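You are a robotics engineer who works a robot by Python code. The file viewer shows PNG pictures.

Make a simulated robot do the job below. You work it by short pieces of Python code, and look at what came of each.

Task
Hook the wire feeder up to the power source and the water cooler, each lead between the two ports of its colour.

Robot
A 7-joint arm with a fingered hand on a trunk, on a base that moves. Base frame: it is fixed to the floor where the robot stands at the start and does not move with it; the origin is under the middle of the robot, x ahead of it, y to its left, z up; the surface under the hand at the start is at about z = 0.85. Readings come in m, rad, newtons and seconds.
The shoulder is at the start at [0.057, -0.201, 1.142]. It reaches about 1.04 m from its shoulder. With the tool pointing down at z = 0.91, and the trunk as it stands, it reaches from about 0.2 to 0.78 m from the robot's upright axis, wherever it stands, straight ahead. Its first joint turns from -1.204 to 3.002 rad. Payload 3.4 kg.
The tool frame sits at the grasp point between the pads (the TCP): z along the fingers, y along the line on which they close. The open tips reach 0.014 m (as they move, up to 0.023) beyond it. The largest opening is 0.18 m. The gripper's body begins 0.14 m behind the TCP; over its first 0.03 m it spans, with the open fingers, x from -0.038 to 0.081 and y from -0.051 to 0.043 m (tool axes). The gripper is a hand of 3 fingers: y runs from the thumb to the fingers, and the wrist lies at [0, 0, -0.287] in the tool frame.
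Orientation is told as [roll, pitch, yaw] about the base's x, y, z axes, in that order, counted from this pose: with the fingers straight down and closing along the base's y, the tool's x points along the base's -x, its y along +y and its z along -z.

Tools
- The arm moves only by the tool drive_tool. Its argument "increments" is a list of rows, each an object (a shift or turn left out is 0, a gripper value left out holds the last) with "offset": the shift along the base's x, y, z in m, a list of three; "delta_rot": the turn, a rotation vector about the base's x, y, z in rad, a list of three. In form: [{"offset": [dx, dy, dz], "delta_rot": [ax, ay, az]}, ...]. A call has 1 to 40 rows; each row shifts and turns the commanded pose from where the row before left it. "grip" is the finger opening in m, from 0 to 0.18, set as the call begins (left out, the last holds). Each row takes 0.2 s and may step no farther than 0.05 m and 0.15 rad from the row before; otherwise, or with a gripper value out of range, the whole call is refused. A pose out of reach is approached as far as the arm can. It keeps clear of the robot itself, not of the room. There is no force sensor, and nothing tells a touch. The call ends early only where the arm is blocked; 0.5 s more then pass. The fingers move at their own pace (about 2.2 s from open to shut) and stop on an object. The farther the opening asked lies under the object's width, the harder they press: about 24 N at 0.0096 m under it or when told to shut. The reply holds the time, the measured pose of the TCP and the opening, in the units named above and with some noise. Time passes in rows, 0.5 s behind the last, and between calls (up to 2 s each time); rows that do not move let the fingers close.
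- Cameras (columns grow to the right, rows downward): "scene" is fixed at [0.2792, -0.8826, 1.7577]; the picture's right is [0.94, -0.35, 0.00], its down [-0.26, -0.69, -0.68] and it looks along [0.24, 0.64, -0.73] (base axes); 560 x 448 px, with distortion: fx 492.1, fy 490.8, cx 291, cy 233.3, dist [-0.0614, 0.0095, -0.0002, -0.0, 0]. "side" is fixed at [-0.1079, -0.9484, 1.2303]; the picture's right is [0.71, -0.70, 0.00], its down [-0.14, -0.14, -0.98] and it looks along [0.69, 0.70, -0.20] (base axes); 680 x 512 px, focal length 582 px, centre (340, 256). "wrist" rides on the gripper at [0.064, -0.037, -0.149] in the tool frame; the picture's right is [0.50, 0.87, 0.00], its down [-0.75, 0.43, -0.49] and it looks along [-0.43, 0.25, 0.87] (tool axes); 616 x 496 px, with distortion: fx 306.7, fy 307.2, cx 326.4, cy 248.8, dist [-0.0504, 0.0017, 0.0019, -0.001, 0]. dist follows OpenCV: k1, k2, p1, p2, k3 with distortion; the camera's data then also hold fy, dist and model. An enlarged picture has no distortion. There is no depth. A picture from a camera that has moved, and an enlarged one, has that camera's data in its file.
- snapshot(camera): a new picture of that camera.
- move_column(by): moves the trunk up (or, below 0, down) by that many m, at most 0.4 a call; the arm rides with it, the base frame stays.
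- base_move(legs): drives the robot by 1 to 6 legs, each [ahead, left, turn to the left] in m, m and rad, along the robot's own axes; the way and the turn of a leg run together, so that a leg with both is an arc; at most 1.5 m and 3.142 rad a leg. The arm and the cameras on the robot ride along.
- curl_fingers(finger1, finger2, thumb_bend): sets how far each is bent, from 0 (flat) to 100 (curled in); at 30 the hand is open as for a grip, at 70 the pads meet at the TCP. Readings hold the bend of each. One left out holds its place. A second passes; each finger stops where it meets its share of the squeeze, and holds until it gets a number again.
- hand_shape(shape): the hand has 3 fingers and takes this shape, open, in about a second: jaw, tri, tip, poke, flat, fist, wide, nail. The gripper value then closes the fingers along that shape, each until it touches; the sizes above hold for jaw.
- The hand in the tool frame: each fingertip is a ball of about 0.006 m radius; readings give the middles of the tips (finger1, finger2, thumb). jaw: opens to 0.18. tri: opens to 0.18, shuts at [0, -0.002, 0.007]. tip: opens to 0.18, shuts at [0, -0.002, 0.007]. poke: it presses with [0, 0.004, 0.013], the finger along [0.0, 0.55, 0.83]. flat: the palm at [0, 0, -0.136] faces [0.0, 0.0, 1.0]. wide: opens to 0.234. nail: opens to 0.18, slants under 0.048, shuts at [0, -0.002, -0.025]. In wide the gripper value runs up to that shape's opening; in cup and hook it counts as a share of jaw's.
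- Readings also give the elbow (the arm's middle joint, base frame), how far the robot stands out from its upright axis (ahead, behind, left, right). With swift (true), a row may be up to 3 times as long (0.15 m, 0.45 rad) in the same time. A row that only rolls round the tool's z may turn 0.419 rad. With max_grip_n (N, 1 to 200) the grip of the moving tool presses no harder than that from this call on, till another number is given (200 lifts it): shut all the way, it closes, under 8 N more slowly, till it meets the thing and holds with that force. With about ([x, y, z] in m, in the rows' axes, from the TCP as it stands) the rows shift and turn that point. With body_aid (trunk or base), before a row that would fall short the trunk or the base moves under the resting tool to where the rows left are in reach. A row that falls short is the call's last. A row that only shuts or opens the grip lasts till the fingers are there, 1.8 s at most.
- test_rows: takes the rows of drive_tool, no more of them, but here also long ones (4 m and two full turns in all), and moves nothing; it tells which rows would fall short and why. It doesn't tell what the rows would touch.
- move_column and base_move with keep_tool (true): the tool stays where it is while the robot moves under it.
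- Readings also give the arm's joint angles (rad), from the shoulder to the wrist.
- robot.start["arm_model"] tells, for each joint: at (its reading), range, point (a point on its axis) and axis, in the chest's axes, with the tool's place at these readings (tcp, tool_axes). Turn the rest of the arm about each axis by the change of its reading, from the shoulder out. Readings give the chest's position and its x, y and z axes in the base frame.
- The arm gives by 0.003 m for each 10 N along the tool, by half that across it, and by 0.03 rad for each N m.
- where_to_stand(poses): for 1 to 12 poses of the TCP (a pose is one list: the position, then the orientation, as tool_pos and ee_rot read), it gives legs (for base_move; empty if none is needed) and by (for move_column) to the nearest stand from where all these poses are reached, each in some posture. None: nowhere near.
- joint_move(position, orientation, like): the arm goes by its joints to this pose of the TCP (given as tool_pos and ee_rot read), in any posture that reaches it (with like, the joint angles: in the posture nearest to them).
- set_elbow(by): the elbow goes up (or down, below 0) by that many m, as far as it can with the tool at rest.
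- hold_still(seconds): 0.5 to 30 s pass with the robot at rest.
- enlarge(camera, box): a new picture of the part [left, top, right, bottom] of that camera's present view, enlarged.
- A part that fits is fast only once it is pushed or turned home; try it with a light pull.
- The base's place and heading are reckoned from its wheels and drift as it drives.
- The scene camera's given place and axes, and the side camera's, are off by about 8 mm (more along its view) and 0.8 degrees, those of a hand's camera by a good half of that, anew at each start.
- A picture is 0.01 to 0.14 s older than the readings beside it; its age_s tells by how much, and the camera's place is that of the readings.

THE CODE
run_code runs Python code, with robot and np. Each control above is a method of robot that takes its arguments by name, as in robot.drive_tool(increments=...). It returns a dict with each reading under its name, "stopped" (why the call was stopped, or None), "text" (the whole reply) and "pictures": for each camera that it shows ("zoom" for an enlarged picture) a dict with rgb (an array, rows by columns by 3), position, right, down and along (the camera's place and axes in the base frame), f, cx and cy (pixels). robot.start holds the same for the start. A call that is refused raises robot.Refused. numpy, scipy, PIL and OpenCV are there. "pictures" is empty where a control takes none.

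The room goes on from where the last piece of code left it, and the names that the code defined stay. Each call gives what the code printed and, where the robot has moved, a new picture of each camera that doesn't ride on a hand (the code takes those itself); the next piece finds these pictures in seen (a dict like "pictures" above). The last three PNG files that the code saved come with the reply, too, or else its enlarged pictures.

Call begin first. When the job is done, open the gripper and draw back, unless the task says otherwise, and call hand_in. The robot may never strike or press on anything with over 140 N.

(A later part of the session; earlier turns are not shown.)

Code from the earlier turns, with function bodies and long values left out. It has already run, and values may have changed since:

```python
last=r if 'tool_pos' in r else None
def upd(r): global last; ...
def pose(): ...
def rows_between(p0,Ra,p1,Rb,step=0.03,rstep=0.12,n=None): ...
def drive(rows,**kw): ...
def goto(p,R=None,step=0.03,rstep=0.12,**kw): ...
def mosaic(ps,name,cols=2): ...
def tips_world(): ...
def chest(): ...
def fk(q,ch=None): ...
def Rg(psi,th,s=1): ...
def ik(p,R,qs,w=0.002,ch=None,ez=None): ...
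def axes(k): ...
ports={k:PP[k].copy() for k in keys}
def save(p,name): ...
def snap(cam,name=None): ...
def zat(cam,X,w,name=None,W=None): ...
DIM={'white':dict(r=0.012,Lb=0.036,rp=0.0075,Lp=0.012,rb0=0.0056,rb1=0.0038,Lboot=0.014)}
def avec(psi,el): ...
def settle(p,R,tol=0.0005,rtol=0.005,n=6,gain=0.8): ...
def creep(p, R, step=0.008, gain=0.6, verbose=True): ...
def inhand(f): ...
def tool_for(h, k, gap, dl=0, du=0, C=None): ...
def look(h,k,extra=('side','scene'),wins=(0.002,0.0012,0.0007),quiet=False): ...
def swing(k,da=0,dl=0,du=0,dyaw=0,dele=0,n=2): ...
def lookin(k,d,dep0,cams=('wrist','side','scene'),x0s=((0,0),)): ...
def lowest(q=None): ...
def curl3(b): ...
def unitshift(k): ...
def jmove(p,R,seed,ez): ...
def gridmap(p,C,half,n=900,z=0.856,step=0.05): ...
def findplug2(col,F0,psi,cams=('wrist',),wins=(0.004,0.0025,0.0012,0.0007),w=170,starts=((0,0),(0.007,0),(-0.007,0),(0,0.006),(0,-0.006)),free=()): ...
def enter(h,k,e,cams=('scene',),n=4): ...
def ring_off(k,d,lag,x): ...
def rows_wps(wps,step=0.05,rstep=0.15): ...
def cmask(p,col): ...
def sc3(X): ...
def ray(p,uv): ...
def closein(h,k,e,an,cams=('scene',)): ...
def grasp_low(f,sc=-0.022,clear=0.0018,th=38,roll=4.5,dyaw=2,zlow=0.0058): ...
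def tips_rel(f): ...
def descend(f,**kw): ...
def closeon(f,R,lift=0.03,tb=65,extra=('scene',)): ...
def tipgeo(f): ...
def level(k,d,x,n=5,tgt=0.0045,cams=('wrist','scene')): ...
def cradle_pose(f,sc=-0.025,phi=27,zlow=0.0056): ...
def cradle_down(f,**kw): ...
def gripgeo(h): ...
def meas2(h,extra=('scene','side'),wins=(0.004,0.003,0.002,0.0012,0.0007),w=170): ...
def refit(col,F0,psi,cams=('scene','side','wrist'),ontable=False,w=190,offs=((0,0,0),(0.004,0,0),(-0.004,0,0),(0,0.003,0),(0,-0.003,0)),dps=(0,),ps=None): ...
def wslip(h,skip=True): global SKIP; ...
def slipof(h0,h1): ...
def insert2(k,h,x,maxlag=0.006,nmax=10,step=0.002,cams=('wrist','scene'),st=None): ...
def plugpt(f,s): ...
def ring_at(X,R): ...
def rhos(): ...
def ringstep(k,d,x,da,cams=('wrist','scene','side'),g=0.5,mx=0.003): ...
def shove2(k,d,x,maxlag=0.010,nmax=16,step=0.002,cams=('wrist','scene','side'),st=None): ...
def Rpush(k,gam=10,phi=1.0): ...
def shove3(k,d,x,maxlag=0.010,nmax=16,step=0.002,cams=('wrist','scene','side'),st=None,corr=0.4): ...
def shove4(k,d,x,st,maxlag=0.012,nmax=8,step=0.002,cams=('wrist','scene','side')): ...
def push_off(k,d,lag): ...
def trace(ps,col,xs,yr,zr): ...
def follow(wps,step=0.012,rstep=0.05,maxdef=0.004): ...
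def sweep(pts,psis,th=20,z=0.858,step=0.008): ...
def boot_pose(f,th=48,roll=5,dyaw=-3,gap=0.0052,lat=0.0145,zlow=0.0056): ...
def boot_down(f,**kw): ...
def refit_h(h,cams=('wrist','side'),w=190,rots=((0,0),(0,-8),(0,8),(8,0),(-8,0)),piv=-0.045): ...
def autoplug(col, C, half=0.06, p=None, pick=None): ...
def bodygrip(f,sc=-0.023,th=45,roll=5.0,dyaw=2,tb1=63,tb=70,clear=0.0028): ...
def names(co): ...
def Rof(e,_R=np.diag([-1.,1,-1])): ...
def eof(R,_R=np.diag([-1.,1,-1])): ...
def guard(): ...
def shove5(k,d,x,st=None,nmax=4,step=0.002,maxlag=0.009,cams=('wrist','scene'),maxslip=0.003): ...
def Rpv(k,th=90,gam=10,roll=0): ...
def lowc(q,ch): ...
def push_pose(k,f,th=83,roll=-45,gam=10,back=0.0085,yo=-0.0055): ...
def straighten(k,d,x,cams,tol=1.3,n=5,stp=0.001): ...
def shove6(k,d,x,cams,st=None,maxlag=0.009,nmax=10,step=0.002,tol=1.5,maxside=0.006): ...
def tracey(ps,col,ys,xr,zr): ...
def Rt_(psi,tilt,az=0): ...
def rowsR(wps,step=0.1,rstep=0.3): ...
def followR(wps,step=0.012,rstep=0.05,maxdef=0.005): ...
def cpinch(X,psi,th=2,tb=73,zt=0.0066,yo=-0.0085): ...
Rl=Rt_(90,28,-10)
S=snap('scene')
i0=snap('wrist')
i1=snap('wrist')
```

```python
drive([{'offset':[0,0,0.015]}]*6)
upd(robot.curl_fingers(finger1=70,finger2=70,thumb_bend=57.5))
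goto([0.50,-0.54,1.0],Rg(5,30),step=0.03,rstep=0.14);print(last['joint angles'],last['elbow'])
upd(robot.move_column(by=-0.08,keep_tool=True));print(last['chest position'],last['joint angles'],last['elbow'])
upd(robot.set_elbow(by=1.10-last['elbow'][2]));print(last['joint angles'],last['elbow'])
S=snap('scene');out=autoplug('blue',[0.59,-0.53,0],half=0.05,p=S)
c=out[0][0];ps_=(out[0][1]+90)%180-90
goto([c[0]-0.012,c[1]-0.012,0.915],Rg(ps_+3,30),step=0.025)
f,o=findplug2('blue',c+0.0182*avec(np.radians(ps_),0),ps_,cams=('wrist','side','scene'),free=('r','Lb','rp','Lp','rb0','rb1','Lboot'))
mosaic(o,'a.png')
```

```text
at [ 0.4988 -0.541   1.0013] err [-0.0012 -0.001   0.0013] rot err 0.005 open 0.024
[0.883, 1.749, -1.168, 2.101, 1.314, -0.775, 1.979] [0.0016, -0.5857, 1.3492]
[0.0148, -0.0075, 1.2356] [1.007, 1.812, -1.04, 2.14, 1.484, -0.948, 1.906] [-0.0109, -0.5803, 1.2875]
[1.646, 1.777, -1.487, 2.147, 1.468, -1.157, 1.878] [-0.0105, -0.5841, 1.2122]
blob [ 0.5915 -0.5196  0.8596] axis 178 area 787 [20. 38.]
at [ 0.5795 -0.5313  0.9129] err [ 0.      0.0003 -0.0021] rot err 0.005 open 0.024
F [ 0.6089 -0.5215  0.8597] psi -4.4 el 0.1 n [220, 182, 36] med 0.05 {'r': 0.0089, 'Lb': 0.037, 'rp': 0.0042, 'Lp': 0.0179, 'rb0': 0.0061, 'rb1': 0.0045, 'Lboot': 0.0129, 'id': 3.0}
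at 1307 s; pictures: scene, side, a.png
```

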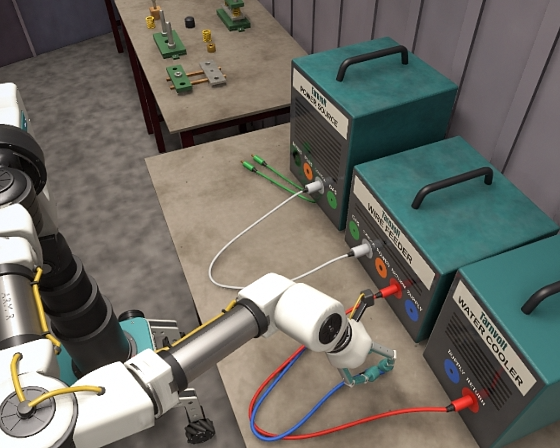

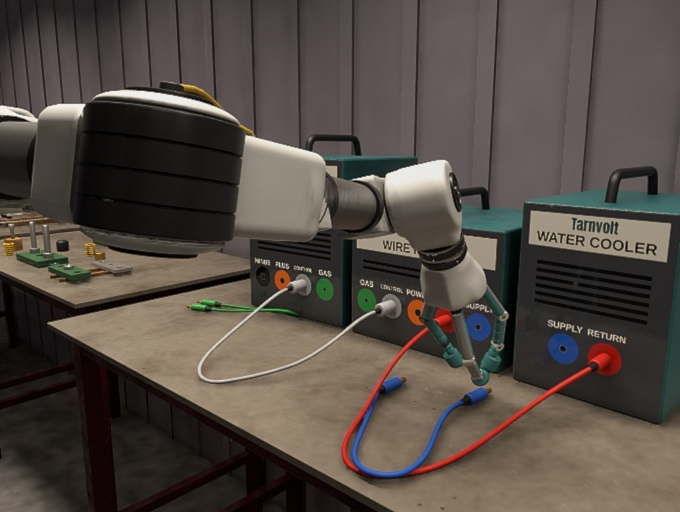

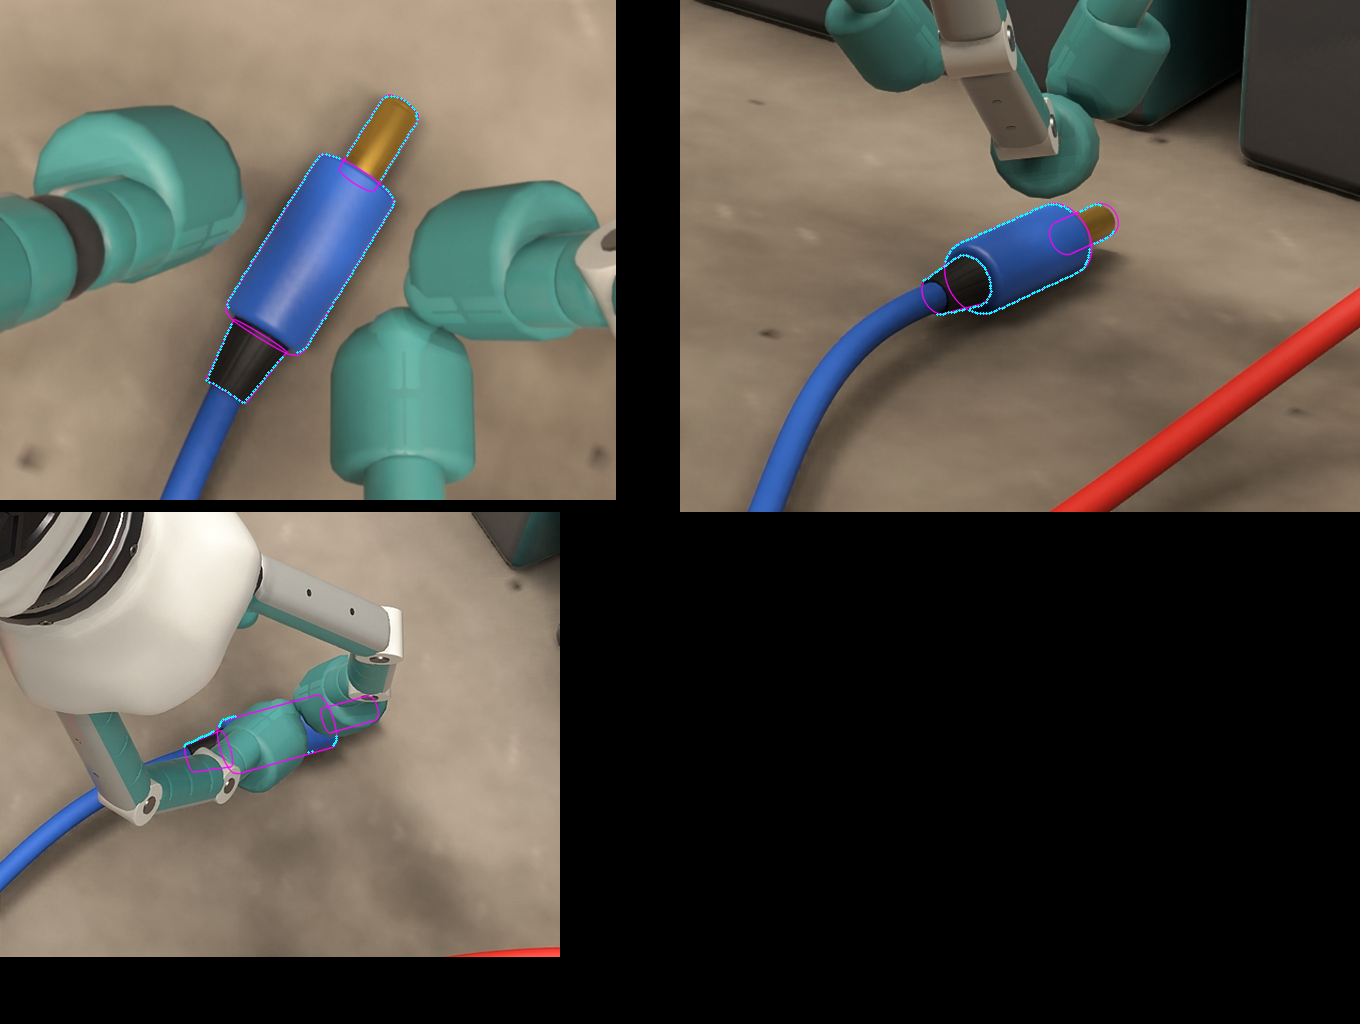

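```python
DIM['blue'].update(Lb=0.0367,rb0=0.0063);d=DIM['blue'];f['d']=d;k='C_blue';A,l,u=axes(k)
h,Rq=bodygrip(f,th=30,roll=2.0,dyaw=4,clear=0.0025,sc=-0.023)
drive([{'offset':[0.0005,0,0.003]}]*7)
h,f2,o=refit_h(h,cams=('wrist','side'))
mosaic(o,'a.png');print(last['fingertips'],last['bend'])
```

```text
at [ 0.5799 -0.5367  0.8933] err [-0.0013 -0.002   0.0016] rot err 0.007 open 0.024
True [[-17.7, -17.0, 2.0], [-28.5, -19.0, -2.5], [-26.4, 19.9, -1.2]]
settled 1 err mm [ 0.6 -0.  -0.4] rot [ 0.003 -0.003 -0.001]
tips a,l,u [[-17.3, -17.0, 2.5], [-27.9, -20.5, -3.4], [-25.9, 19.9, -1.0]] [[0.0065, 0.0022, 0.0084], [-0.0059, 0.0047, 0.0082], [0.0003, -0.0353, 0.0072]] {'elbow': 0.263, 'wrist': 0.199, 'fore': 0.192}
[[-18.1, -19.1, 2.7], [-29.1, -20.4, -2.9], [-25.3, 5.6, -0.6]]
[[-18.5, -18.9, 2.2], [-28.3, -19.3, -3.6], [-25.6, 5.7, -1.3]]
[[0.0039, 0.0036, 0.0064], [-0.0075, 0.0032, 0.0066], [0.0005, -0.0214, 0.0109]] [70.0, 69.0, 66.0] [[-20.9, -18.7, 6.6], [-30.7, -19.1, 0.7], [-23.3, 6.0, 0.2]]
plug F [ 0.6138 -0.5313  0.8746] psi -10.5 el -0.2 n [157, 46] med 0.07 tilt 30.3 skew 9.9
  tips in plug frame [[-18.4, -15.2, 4.7], [-29.4, -15.3, 0.1], [-25.3, 12.0, -1.7]] angles [17.  0. -8.] dist [15.9 15.3 12.2]
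[[0.0037, 0.0084, 0.008], [-0.008, 0.0065, 0.0065], [-0.0008, -0.0198, 0.0116]] [70.0, 68.0, 67.0]
at 1317 s; pictures: scene, side, a.png
```

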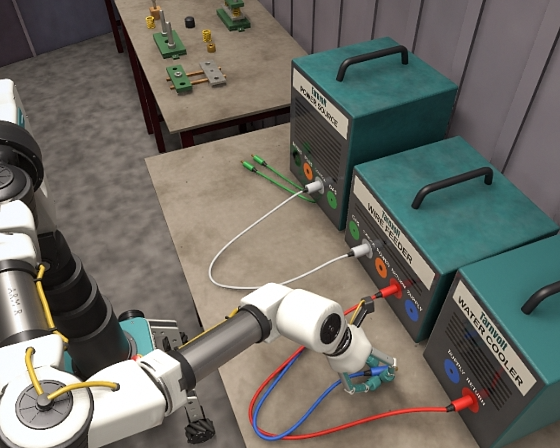

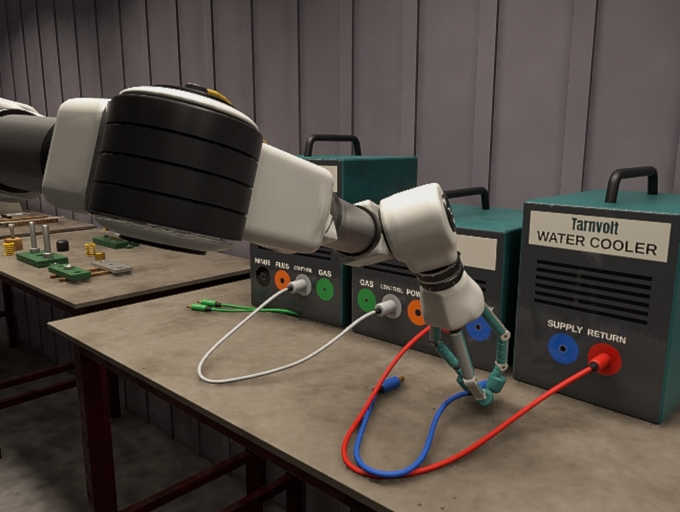

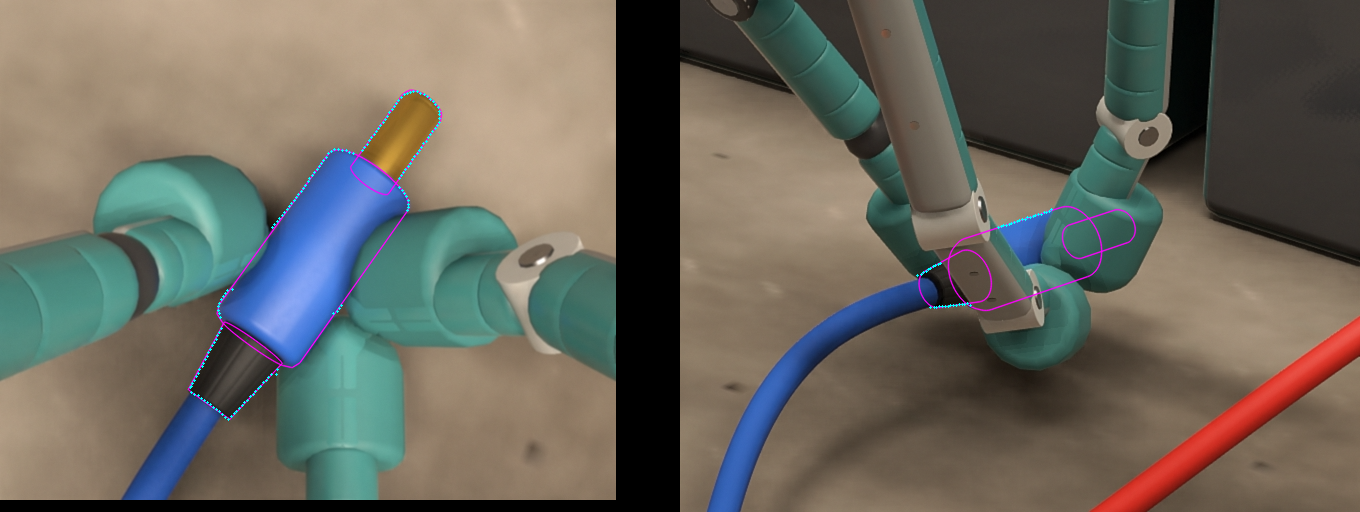

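```python
pt,Rt=tool_for(h,k,0.04,dl=0.03,du=-0.005)
goto(pt,Rt,step=0.012,rstep=0.05)
h,f2,o=refit_h(h,cams=('wrist','scene'));print(last['fingertips'])
pt,Rt=tool_for(h,k,0.02)
goto(pt,Rt,step=0.01,rstep=0.05)
h,f2,o=refit_h(h,cams=('wrist','scene'));print(last['fingertips'])
h,e,an,o=look(h,k,extra=('side','scene'))
mosaic(o,'a.png');print(last['joint angles'],lowest())
```

```text
at [ 0.6171 -0.5752  0.9289] err [ 0.0005  0.0005 -0.0001] rot err 0.004 open 0.0131
plug F [ 0.6442 -0.5634  0.919 ] psi -0.6 el 3.8 n [157, 3] med 0.01 tilt 26.6 skew 11.4
  tips in plug frame [[-18.4, -14.1, 8.0], [-28.8, -13.2, 2.8], [-25.2, 13.2, -1.3]] angles [30. 12. -6.] dist [16.2 13.5 13.3]
[[0.0049, 0.0036, 0.0065], [-0.0064, 0.0007, 0.0067], [-0.0006, -0.0244, 0.0145]]
at [ 0.6391 -0.6111  0.9376] err [ 0.0013 -0.002   0.0011] rot err 0.003 open 0.0131
plug F [ 0.6643 -0.5981  0.9276] psi 0.9 el 1.0 n [158, 9] med 0.04 tilt 25.6 skew 11.2
  tips in plug frame [[-17.4, -14.7, 6.7], [-27.9, -13.7, 1.6], [-24.3, 12.6, -2.7]] angles [ 25.   7. -12.] dist [16.1 13.8 12.9]
[[0.0049, 0.0036, 0.0065], [-0.0064, 0.0007, 0.0067], [-0.0006, -0.0244, 0.0145]]
tip a,l,u [-18.8  -0.8   2.7] yaw,el [0.3 2.2] n [158, 87, 12] shift [ 0.9  0.5 -1. ] | in hand [20.1 -7.4 21. ] tilt 24.4 skew 10.9
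[1.496, 1.351, -1.506, 1.456, 1.602, -1.054, 1.45] {'elbow': 0.276, 'wrist': 0.279, 'fore': 0.297}
at 1322 s; pictures: scene, side, a.png
```

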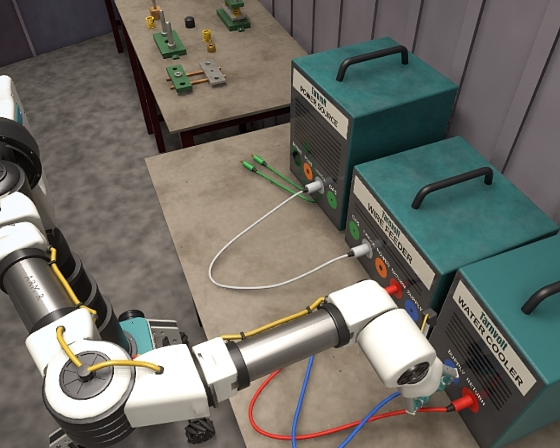

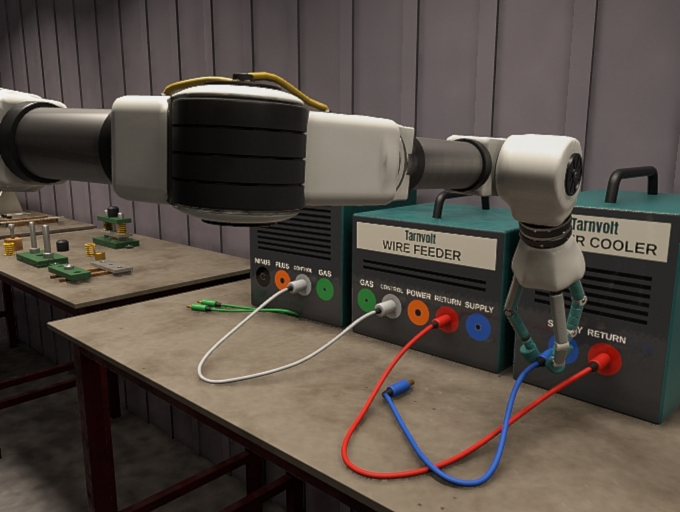

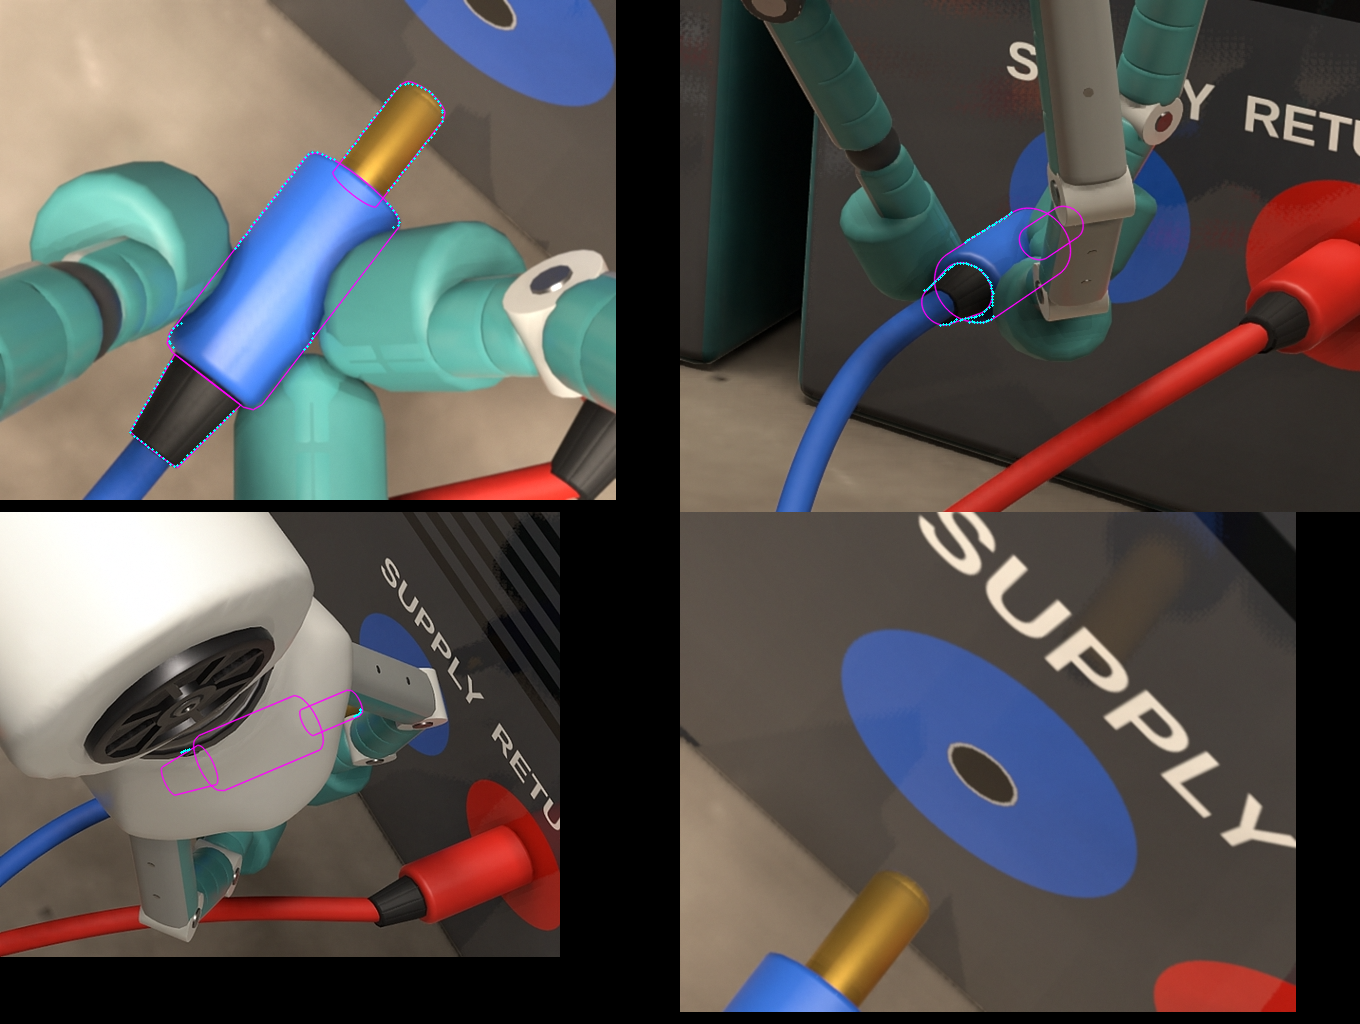

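```python
cm=('side',);cm3=('wrist','side')
h,e,an,o=closein(h,k,e,an,cm)
h,e,o=enter(h,k,e,cm)
x,f,o=lookin(k,d,[max(e[0],0.0005),e[0]+0.001],cams=cm3);gripgeo(inhand(f))
st5=None
while x[0]<0.0045:
    x,o,st5=shove5(k,d,x,st=st5,nmax=1,step=0.0015,cams=cm3)
    if st5['lag2']>0.0035: break
mosaic(o+[zat('scene',ports[k]-0.02*A,94)],'a.png');print(last['fingertips'],last['bend'])
```

```text
tip a,l,u [-15.    2.    0.6] yaw,el [0.7 0.3] n [160, 89] shift [ 0.9  1.  -1.2] | in hand [20.3 -7.  20.7] tilt 23.6 skew 10.5
tip a,l,u [-7.  -0.8 -1. ] yaw,el [0.2 0.5] n [158, 80] shift [ 0.1  0.2 -0.6] | in hand [20.8 -8.7 22.2] tilt 23.1 skew 10.5
tip a,l,u [-2.1 -0.  -0.1] yaw,el [0.3 0.2] n [160, 77] shift [ 0.7 -0.5 -0.1] | in hand [20.8 -8.  21.9] tilt 23.6 skew 10.6
cmd 2.0 moved [ 1.7 -0.5  1.1] tip a,l,u [-0.9 -1.   0.5] yaw,el [0.3 0.5] n [158, 75] shift [ 0.7  0.9 -0.3] | in hand [19.8 -6.5 21.8] tilt 23.2 skew 10.4
cmd 4.0 moved [3.3 0.6 0.4] tip a,l,u [0.8 0.  0.5] yaw,el [0.3 0.5] n [159, 74] shift [-0.6 -1.6 -1.3] | in hand [22.2 -8.6 21.1] tilt 23.4 skew 10.3
cmd 6.0 moved [5.3 2.3 0. ] tip a,l,u [2.3 0.3 0.9] yaw,el [0.4 1. ] n [132, 72] shift [ 1.4  1.  -0.4] | in hand [19.1 -5.1 19.9] tilt 22.9 skew 10.2
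depth 2.4 of 17.8 yaw 0.2 el 0.2 off 0.1 0.0 score 183 tips [[-33.4, -12.8, 7.4], [-44.0, -11.8, 2.6], [-40.3, 14.5, -1.7]]
  tips in plug frame [[-18.0, -12.8, 7.4], [-28.7, -11.8, 2.7], [-24.9, 14.5, -1.6]] angles [30. 13. -6.] dist [14.8 12.1 14.6]
depth 3.4 of 17.8 yaw 0.2 el 0.2 off 0.3 0.0 score 182 tips [[-32.7, -14.4, 8.0], [-44.9, -14.0, 2.8], [-38.2, 12.3, -1.9]]
  tips in plug frame [[-18.3, -14.5, 8.1], [-30.5, -14.1, 2.9], [-23.7, 12.2, -1.8]] angles [29. 12. -8.] dist [16.6 14.4 12.4]
      cmd 1.5 armlag 0.8 total lag 0.6 [[5, 4, 6], [-8, 1, 6], [0, -24, 16]]
depth 4.3 of 17.8 yaw -0.3 el -1.0 off 0.0 -0.0 score 181 tips [[-31.1, -14.6, 8.1], [-43.3, -14.2, 2.9], [-36.7, 12.2, -1.8]]
  tips in plug frame [[-17.7, -14.7, 7.6], [-29.8, -14.5, 2.1], [-23.3, 11.9, -2.4]] angles [ 27.   8. -11.] dist [16.6 14.6 12.2]
      cmd 3.0 armlag 0.7 total lag 1.1 [[5, 4, 6], [-8, 1, 6], [0, -24, 16]]
depth 5.2 of 17.8 yaw -1.7 el -0.5 off 0.2 0.1 score 183 tips [[-30.5, -12.8, 8.6], [-42.0, -12.9, 3.1], [-35.9, 13.7, -0.8]]
  tips in plug frame [[-17.5, -13.9, 8.3], [-29.0, -14.4, 2.7], [-23.7, 12.4, -1.2]] angles [31. 10. -5.] dist [16.2 14.6 12.5]
      cmd 4.5 armlag 0.9 total lag 1.8 [[4, 3, 6], [-8, 1, 6], [0, -24, 15]]
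[[0.0045, 0.003, 0.006], [-0.0081, 0.0011, 0.0065], [0.0001, -0.0239, 0.0149]] [71.0, 70.0, 70.0]
at 1328 s; pictures: scene, side, a.png
```

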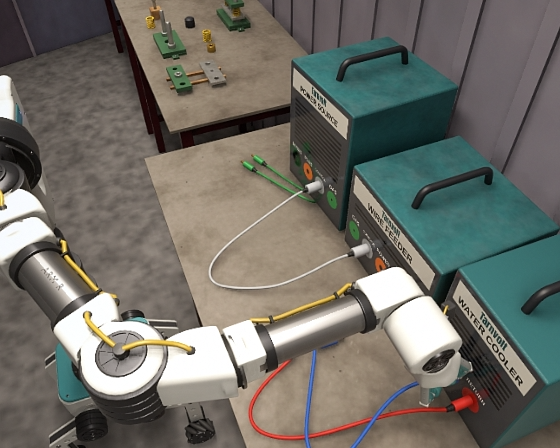

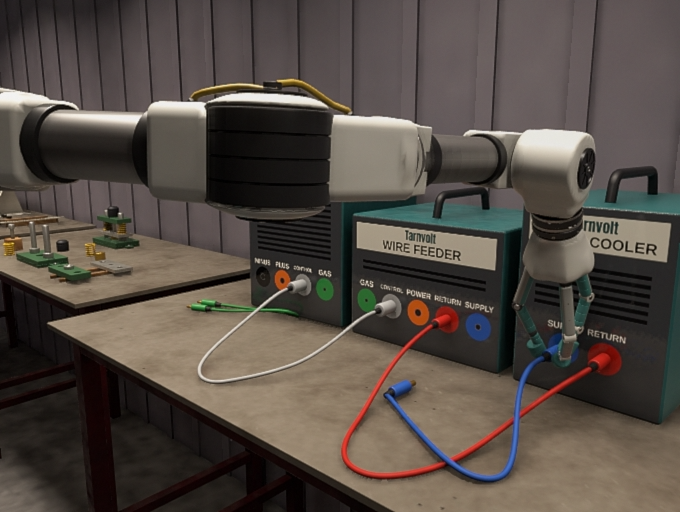

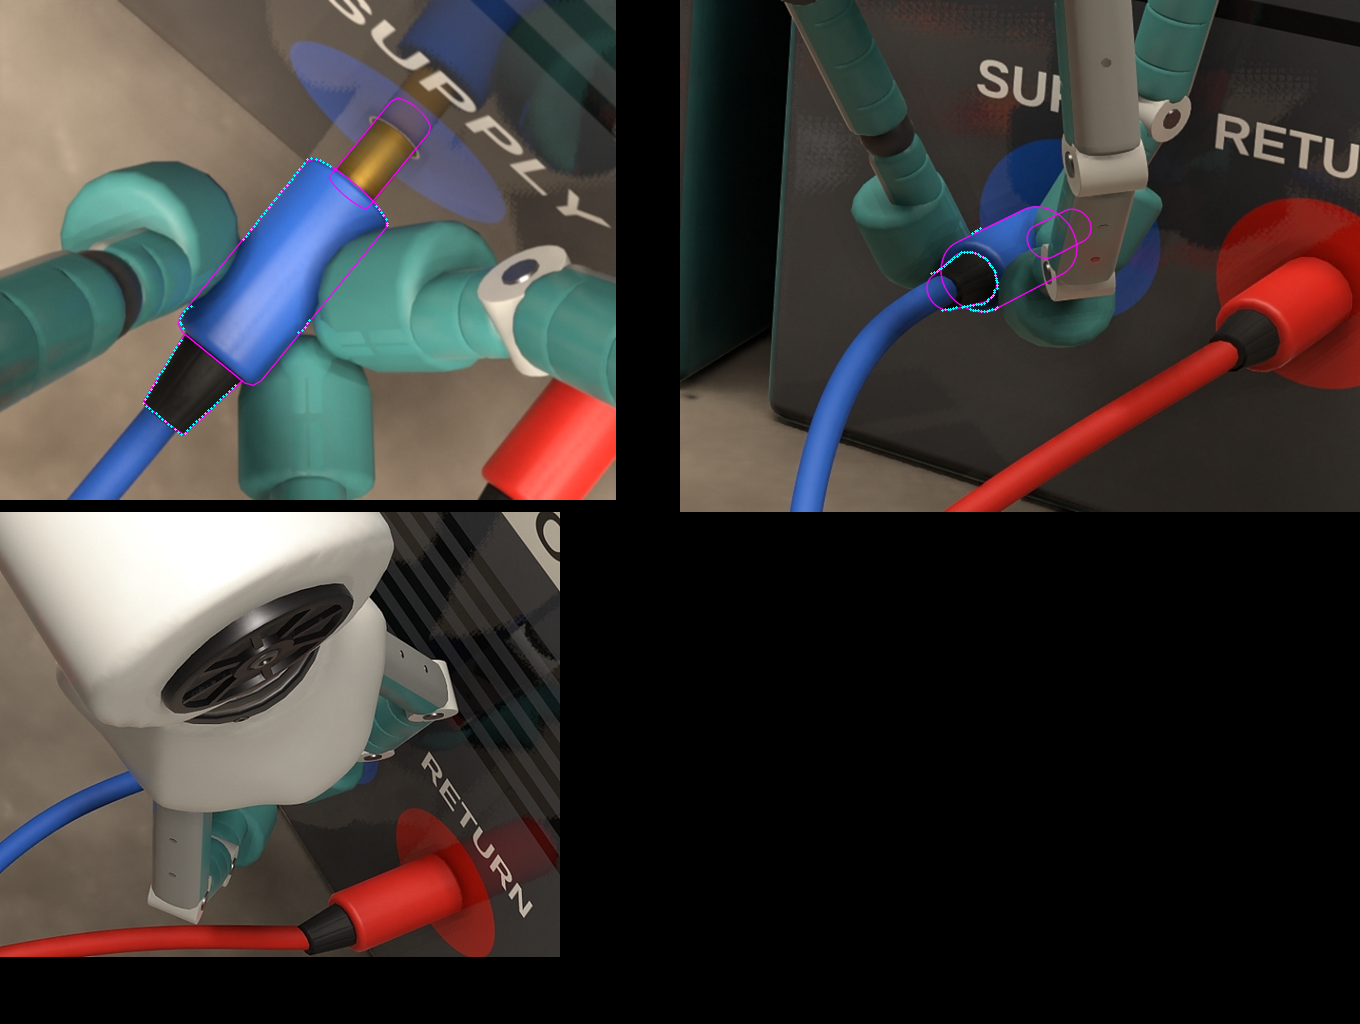

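```python
swing(k,dl=-0.0005,n=1)
for i in range(5):
    x,o,st5=shove5(k,d,x,st=st5,nmax=1,step=0.0013,cams=cm3)
    tp=(tips_world()-ports[k])@A
    if st5['lag2']>0.0055 or abs(x[1:3]).max()>0.065 or tp.max()>-0.0265 or x[0]>0.0075: break
mosaic(o,'a.png');print(last['fingertips'],last['bend'])
```

```text
depth 5.4 of 17.8 yaw -1.1 el 0.6 off 0.2 0.0 score 181 tips [[-30.4, -13.4, 7.6], [-41.9, -13.5, 2.1], [-35.8, 13.1, -1.8]]
  tips in plug frame [[-17.6, -14.2, 7.9], [-29.1, -14.6, 2.5], [-23.7, 12.2, -1.4]] angles [29. 10. -7.] dist [16.3 14.8 12.3]
      cmd 5.8 armlag 2.1 total lag 2.9 [[4, 3, 6], [-8, 1, 6], [0, -24, 15]]
depth 5.8 of 17.8 yaw -0.5 el 0.6 off 0.1 0.0 score 181 tips [[-30.9, -15.1, 7.6], [-41.6, -15.7, 2.6], [-34.8, 11.4, -1.0]]
  tips in plug frame [[-18.6, -15.4, 7.9], [-29.4, -16.1, 2.9], [-22.9, 11.1, -0.6]] angles [27. 10. -3.] dist [17.3 16.4 11.1]
      cmd 7.1 armlag 2.3 total lag 3.8 [[3, 3, 6], [-9, 1, 6], [0, -24, 15]]
depth 5.9 of 17.8 yaw 0.6 el 0.1 off 0.1 0.0 score 177 tips [[-29.5, -14.3, 7.6], [-40.2, -14.9, 2.6], [-33.4, 12.2, -1.0]]
  tips in plug frame [[-17.7, -14.0, 7.7], [-28.5, -14.5, 2.6], [-21.4, 12.5, -0.9]] angles [29. 10. -4.] dist [16.  14.8 12.5]
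      cmd 8.4 armlag 2.2 total lag 4.9 [[3, 3, 6], [-9, 1, 6], [0, -24, 15]]
depth 6.0 of 17.8 yaw 0.6 el 0.4 off 0.1 0.0 score 180 tips [[-29.4, -14.3, 7.4], [-40.1, -14.9, 2.4], [-33.3, 12.2, -1.2]]
  tips in plug frame [[-17.7, -14.1, 7.6], [-28.4, -14.6, 2.6], [-21.4, 12.5, -0.9]] angles [29. 10. -4.] dist [16.  14.8 12.5]
      cmd 9.7 armlag 3.4 total lag 6.1 [[3, 3, 6], [-9, 1, 6], [0, -24, 15]]
[[0.0028, 0.0027, 0.0061], [-0.009, 0.0014, 0.0065], [0.0001, -0.0239, 0.0149]] [71.0, 69.0, 70.0]
at 1332 s; pictures: scene, side, a.png
```

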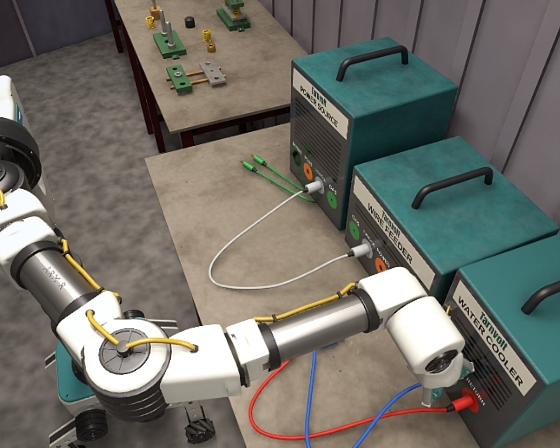

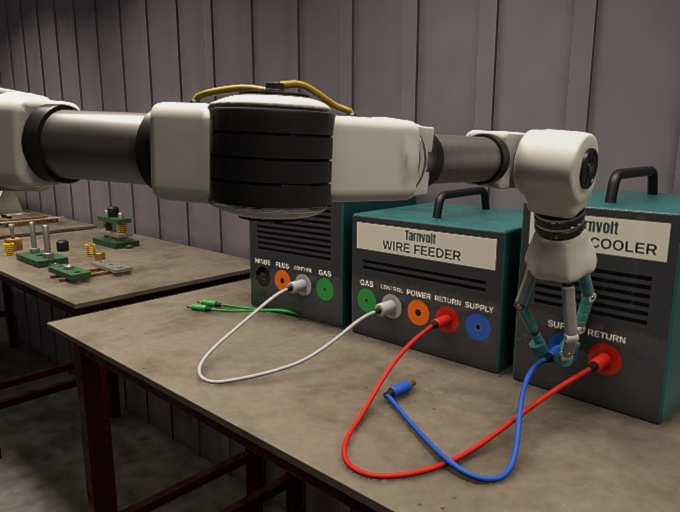

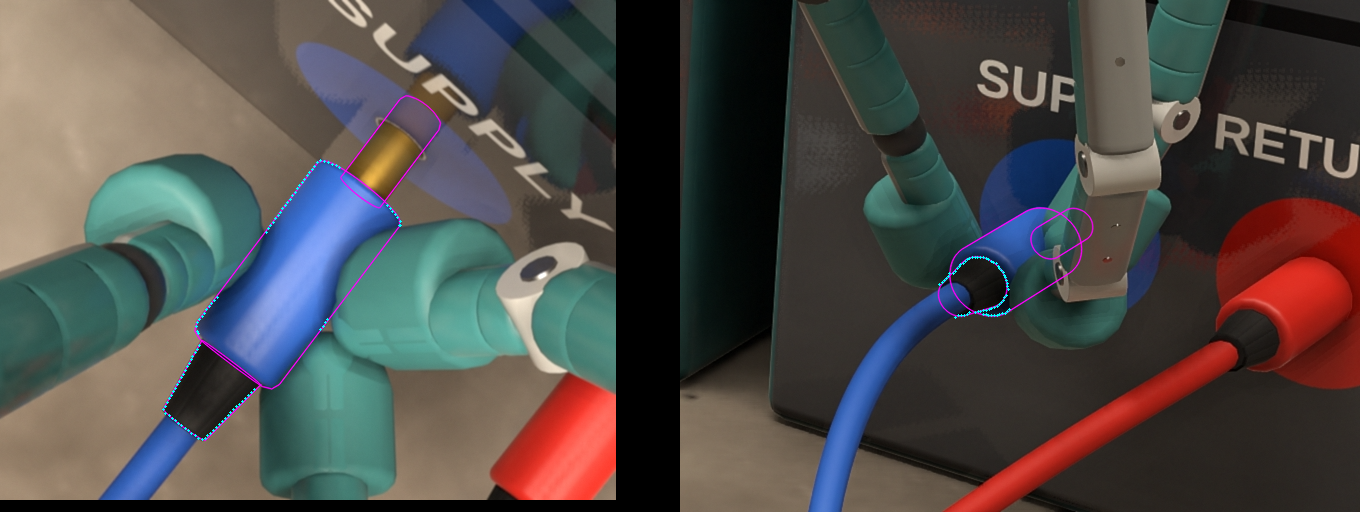

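```python
for i in range(2):
    x,o,st5=shove5(k,d,x,st=st5,nmax=1,step=0.0012,cams=cm3)
    tp=(tips_world()-ports[k])@A
    if abs(x[1:3]).max()>0.05 or tp.max()>-0.0265 or x[0]>0.0075: break
mosaic(o,'a.png');print(last['fingertips'],last['bend'])
```

```text
depth 6.0 of 17.8 yaw 0.5 el 1.3 off 0.0 0.1 score 176 tips [[-29.2, -13.6, 7.6], [-38.9, -14.6, 2.8], [-32.1, 12.5, -0.8]]
  tips in plug frame [[-17.4, -13.4, 8.2], [-27.2, -14.3, 3.6], [-20.3, 12.7, -0.1]] angles [32. 14. -0.] dist [15.7 14.8 12.7]
      cmd 10.9 armlag 3.4 total lag 7.3 [[2, 2, 6], [-9, 1, 6], [0, -24, 15]]
depth 6.2 of 17.8 yaw -1.2 el 2.5 off 0.0 0.1 score 178 tips [[-25.3, -12.3, 9.3], [-35.0, -13.3, 4.5], [-28.1, 13.3, 1.1]]
  tips in plug frame [[-13.1, -12.8, 10.4], [-22.9, -14.0, 5.9], [-16.8, 12.7, 2.2]] angles [39. 23. 10.] dist [16.5 15.2 12.9]
      cmd 12.1 armlag 0.7 total lag 8.3 [[2, 2, 6], [-9, 1, 6], [0, -23, 15]]
[[0.0018, 0.0021, 0.0059], [-0.009, 0.0014, 0.0065], [0.0001, -0.0234, 0.0147]] [71.0, 69.0, 70.0]
at 1333 s; pictures: scene, side, a.png
```

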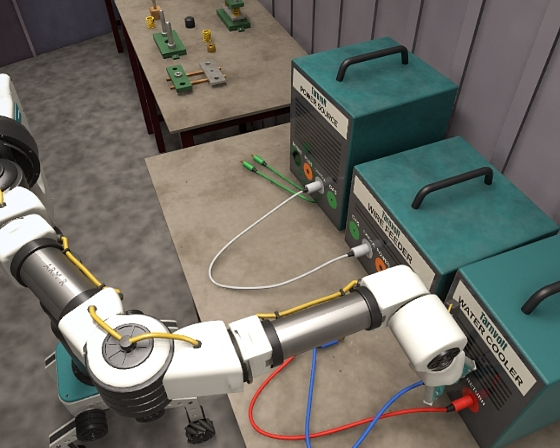

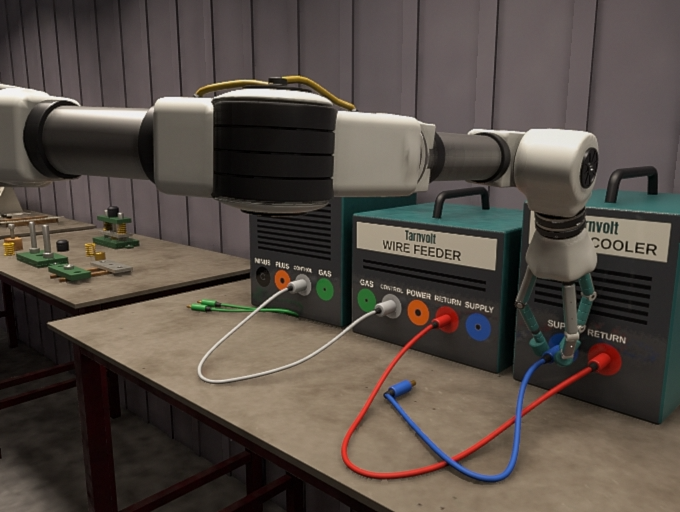

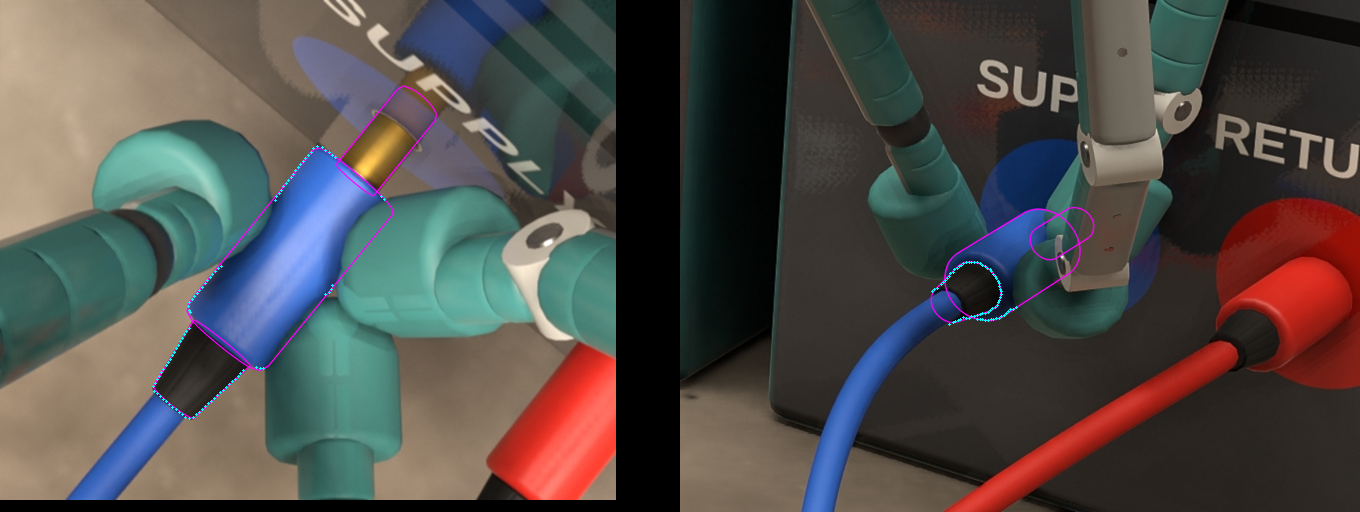

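```python
swing(k,da=-0.0015,n=1)
upd(robot.curl_fingers(thumb_bend=58));swing(k,da=-0.003,dl=-0.004,n=2)
drive([{'offset':(-0.005*A+0.010*u).tolist()}]*6)
x,f,o=lookin(k,d,[0.005,0.006],cams=cm3,x0s=((0,0),(0,5),(0,10)));mosaic(o,'a.png');print(unitshift(k))
cp,cR=chest();X=plugpt(f,-d['Lb']-0.0085)
for dz in (0,-0.06):
  for th,roll in ((81,-10),(83,-25)):
    for seed in (last['joint angles'],[-0.166,1.103,0.422,1.491,2.089,-0.503,0.41],[0.6,1.2,-1.26,1.9,2.3,0.75,0]):
        R_=Rpv(k,th,10,roll);ch=(cp+[0,0,dz],cR)
        q_,e_,_=ik(X-R_@[0,-0.0075,0.007],R_,np.array(seed,float),ch=ch)
        print(dz,th,q_.round(2),'%.4f'%e_,lowc(q_,ch))
```

```text
depth 6.7 of 17.8 yaw -0.8 el 4.2 off 0.0 0.0 score 266 tips [[-55.4, -17.3, 67.3], [-66.7, -21.0, 63.1], [-68.8, 20.1, 66.5]]
[-0.   0.  -0.1]
0 81 [ 1.12  1.5  -1.78  1.6   1.44  0.51  1.47] 0.0001 elbow [ 0.08 -0.59  1.2 ] wrist 0.055 fore 0.067
0 81 [-0.19  1.04  0.26  1.58  2.04 -0.34  0.41] 0.0000 elbow [ 0.02 -0.54  1.05] wrist 0.055 fore 0.125
0 81 [ 0.68  1.5  -1.32  1.6   1.4   0.48  1.48] 0.0001 elbow [ 0.07 -0.59  1.19] wrist 0.055 fore 0.066
0 83 [ 1.14  1.51 -1.77  1.65  1.58  0.48  1.07] 0.0000 elbow [ 0.07 -0.59  1.2 ] wrist 0.057 fore 0.077
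0 83 [-0.23  1.06  0.24  1.64  1.92 -0.24  0.29] 0.0000 elbow [ 0.01 -0.54  1.05] wrist 0.057 fore 0.121
0 83 [ 0.66  1.51 -1.26  1.65  1.55  0.45  1.07] 0.0001 elbow [ 0.07 -0.59  1.2 ] wrist 0.057 fore 0.077
-0.06 81 [ 1.27  1.59 -1.8   1.7   1.41  0.37  1.49] 0.0001 elbow [ 0.05 -0.59  1.16] wrist 0.055 fore 0.065
-0.06 81 [-0.35  1.21  0.34  1.68  2.09 -0.23  0.54] 0.0000 elbow [ 0.01 -0.57  1.05] wrist 0.055 fore 0.120
-0.06 81 [ 0.63  1.6  -1.17  1.7   1.43  0.39  1.49] 0.0002 elbow [ 0.05 -0.59  1.17] wrist 0.055 fore 0.066
-0.06 83 [ 1.31  1.61 -1.79  1.75  1.61  0.33  1.04] 0.0000 elbow [ 0.04 -0.59  1.16] wrist 0.057 fore 0.079
-0.06 83 [-0.44  1.27  0.34  1.73  2.03 -0.1   0.39] 0.0000 elbow [ 0.01 -0.58  1.07] wrist 0.057 fore 0.116
-0.06 83 [ 0.66  1.61 -1.17  1.75  1.63  0.36  1.04] 0.0001 elbow [ 0.05 -0.59  1.17] wrist 0.057 fore 0.079
at 1337 s; pictures: scene, side, a.png
```

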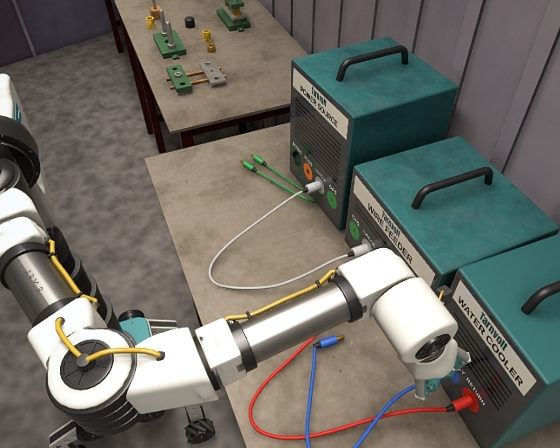

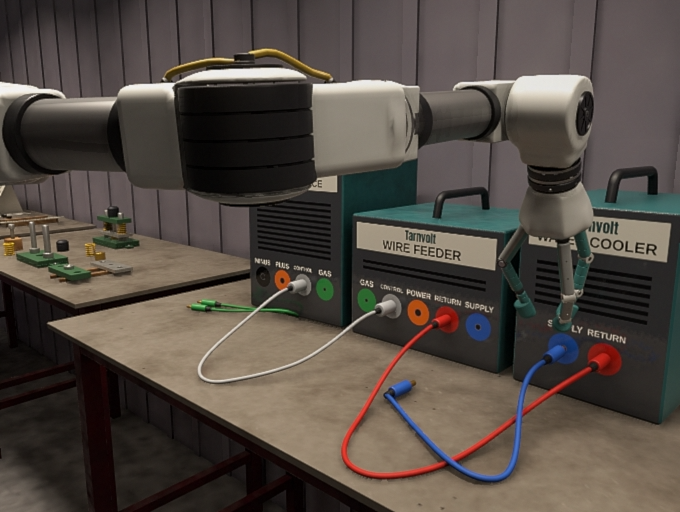

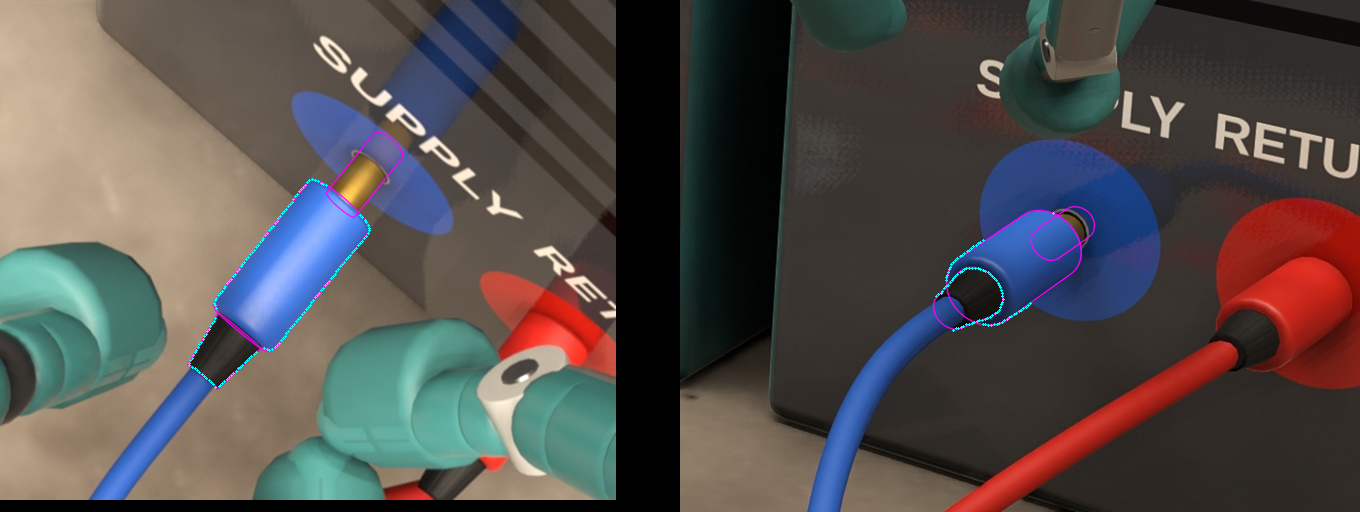

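```python
pv,Rv,g=push_pose(k,f,th=84,roll=-65,gam=10,yo=-0.0075);print(pv,g,Rv.T@A,Rv.T@u)
q_,e_,_=ik(pv,Rv,np.array([0.66,1.51,-1.26,1.65,1.8,0.45,0.2]));print(q_.round(2),e_,lowest(q_))
ph=np.array([0.585,ports[k][1]+0.04,1.02])
qh,e_,_=ik(ph,Rv,q_);print(qh.round(2),e_,lowest(qh))
goto([0.57,ports[k][1]+0.03,1.04],step=0.03);curl3(61)
jmove(ph,Rv,qh,fk(qh)[2][3][2])
pc,Rc=pose();t_=robot.test_rows(increments=rows_between(pc,Rc,pv+0.05*g-0.004*A,Rv,0.02,0.1)+[{'offset':(-0.01*g).tolist()}]*5);print(t_['text'])
if 'every row' in t_['text']: goto(pv+0.05*g-0.004*A,Rv,step=0.02);print(last['joint angles'],lowest())
W=snap('wrist');save(W,'a.png')
```

```text
[ 0.64   -0.5994  0.9288] [-0.0112  0.7986  0.6018] [0.1045 0.1727 0.9794] [ 0.4203  0.8849 -0.2009]
[ 0.72  1.54 -1.23  1.76  2.12  0.41 -0.16] 4.358837746483485e-05 {'elbow': 0.262, 'wrist': 0.066, 'fore': 0.117}
[ 0.66  1.8  -1.09  2.08  2.46  0.43 -0.39] 3.778249859134472e-05 {'elbow': 0.345, 'wrist': 0.157, 'fore': 0.22}
at [ 0.5714 -0.5663  1.0405] err [ 0.0014 -0.0001  0.0005] rot err 0.000 open 0.0247
jmove to [ 0.66  1.8  -1.08  2.08  2.46  0.43 -0.39] ik 0.0000 clear table 0.113 faces 0.087
[0.5841, -0.5564, 1.0189] [0.686, 1.791, -1.126, 2.087, 2.445, 0.447, -0.386] [0.0083, -0.5824, 1.2962]
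every row is in reach
fingertips at the last pose, as now bent (base frame): [[0.648, -0.584, 0.95], [0.644, -0.626, 0.931], [0.639, -0.588, 0.905]]
at [ 0.6333 -0.5602  0.9592] err [-0.0022 -0.0007  0.0003] rot err 0.003 open 0.0312
[0.665, 1.587, -1.124, 1.894, 2.377, 0.428, -0.403] {'elbow': 0.287, 'wrist': 0.099, 'fore': 0.162}
at 1344 s; pictures: scene, side, a.png
```

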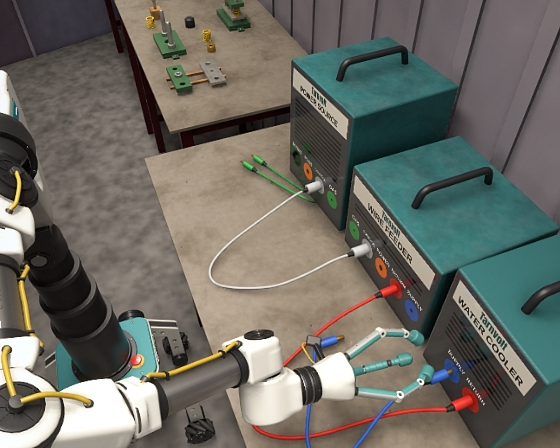

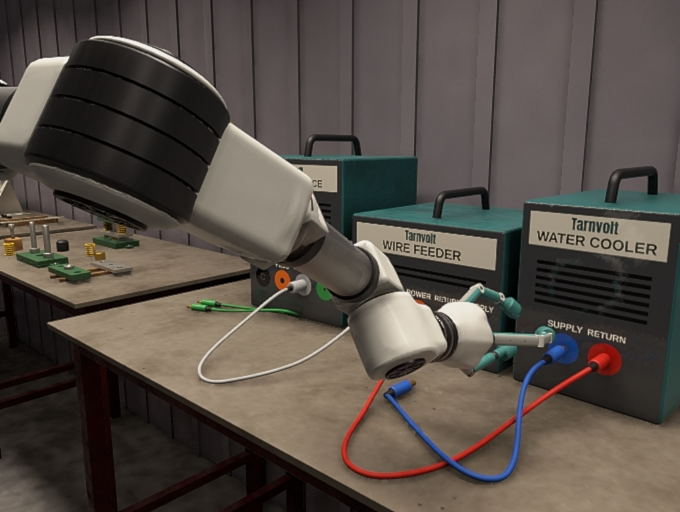

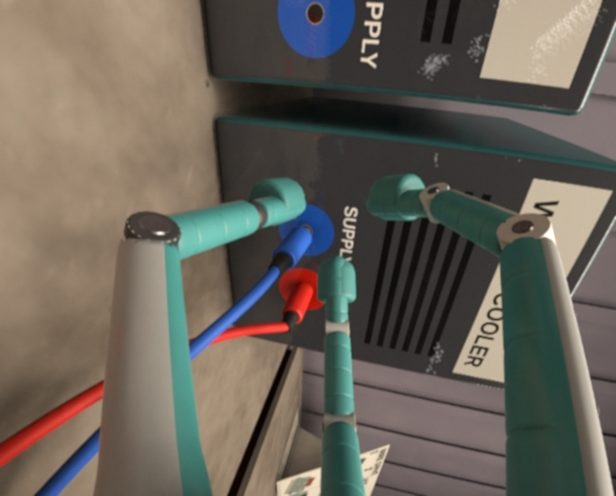

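```python
cm3=('wrist','scene','side')
ok=creep(pv-0.002*A,Rv,step=0.01,verbose=False)
settle(pv,Rv,tol=0.0008,n=2,gain=0.6)
x,f,o=lookin(k,d,[0.0062],cams=cm3,x0s=((0,4),));gripgeo(inhand(f));print(last['joint angles'],lowest())
upd(robot.curl_fingers(finger1=70,finger2=70))
x,f,o=lookin(k,d,[0.0062],cams=cm3,x0s=((0,4),));gripgeo(inhand(f));print(last['fingertips'])
mosaic(o,'a.png')
```

```text
settled 1 err mm [-0.9  1.3  0. ] rot [ 0.003 -0.002 -0.004]
depth 6.7 of 17.8 yaw -1.0 el 4.0 off -0.3 0.0 score 264 tips [[-48.9, 10.9, 23.1], [-54.4, -29.7, 5.6], [-59.0, 7.6, -22.1]]
  tips in plug frame [[-36.2, 10.3, 26.4], [-42.3, -30.3, 9.3], [-49.4, 6.8, -17.9]] angles [ 69.  17. -69.] dist [28.4 31.7 19.2]
[0.62, 1.531, -1.15, 1.756, 2.089, 0.421, -0.14] {'elbow': 0.267, 'wrist': 0.069, 'fore': 0.119}
depth 6.9 of 17.8 yaw -0.1 el 5.5 off 0.1 -0.1 score 151 tips [[-52.9, -0.2, 7.1], [-53.3, -9.9, 3.3], [-59.0, 8.1, -21.8]]
  tips in plug frame [[-41.0, -0.4, 12.2], [-41.8, -10.1, 8.4], [-49.9, 7.9, -15.9]] angles [ 88.  40. -64.] dist [12.2 13.2 17.8]
[[0.0046, 0.0027, 0.0072], [-0.0058, 0.0034, 0.0077], [-0.0006, -0.0275, 0.0069]]
at 1352 s; pictures: scene, side, a.png
```

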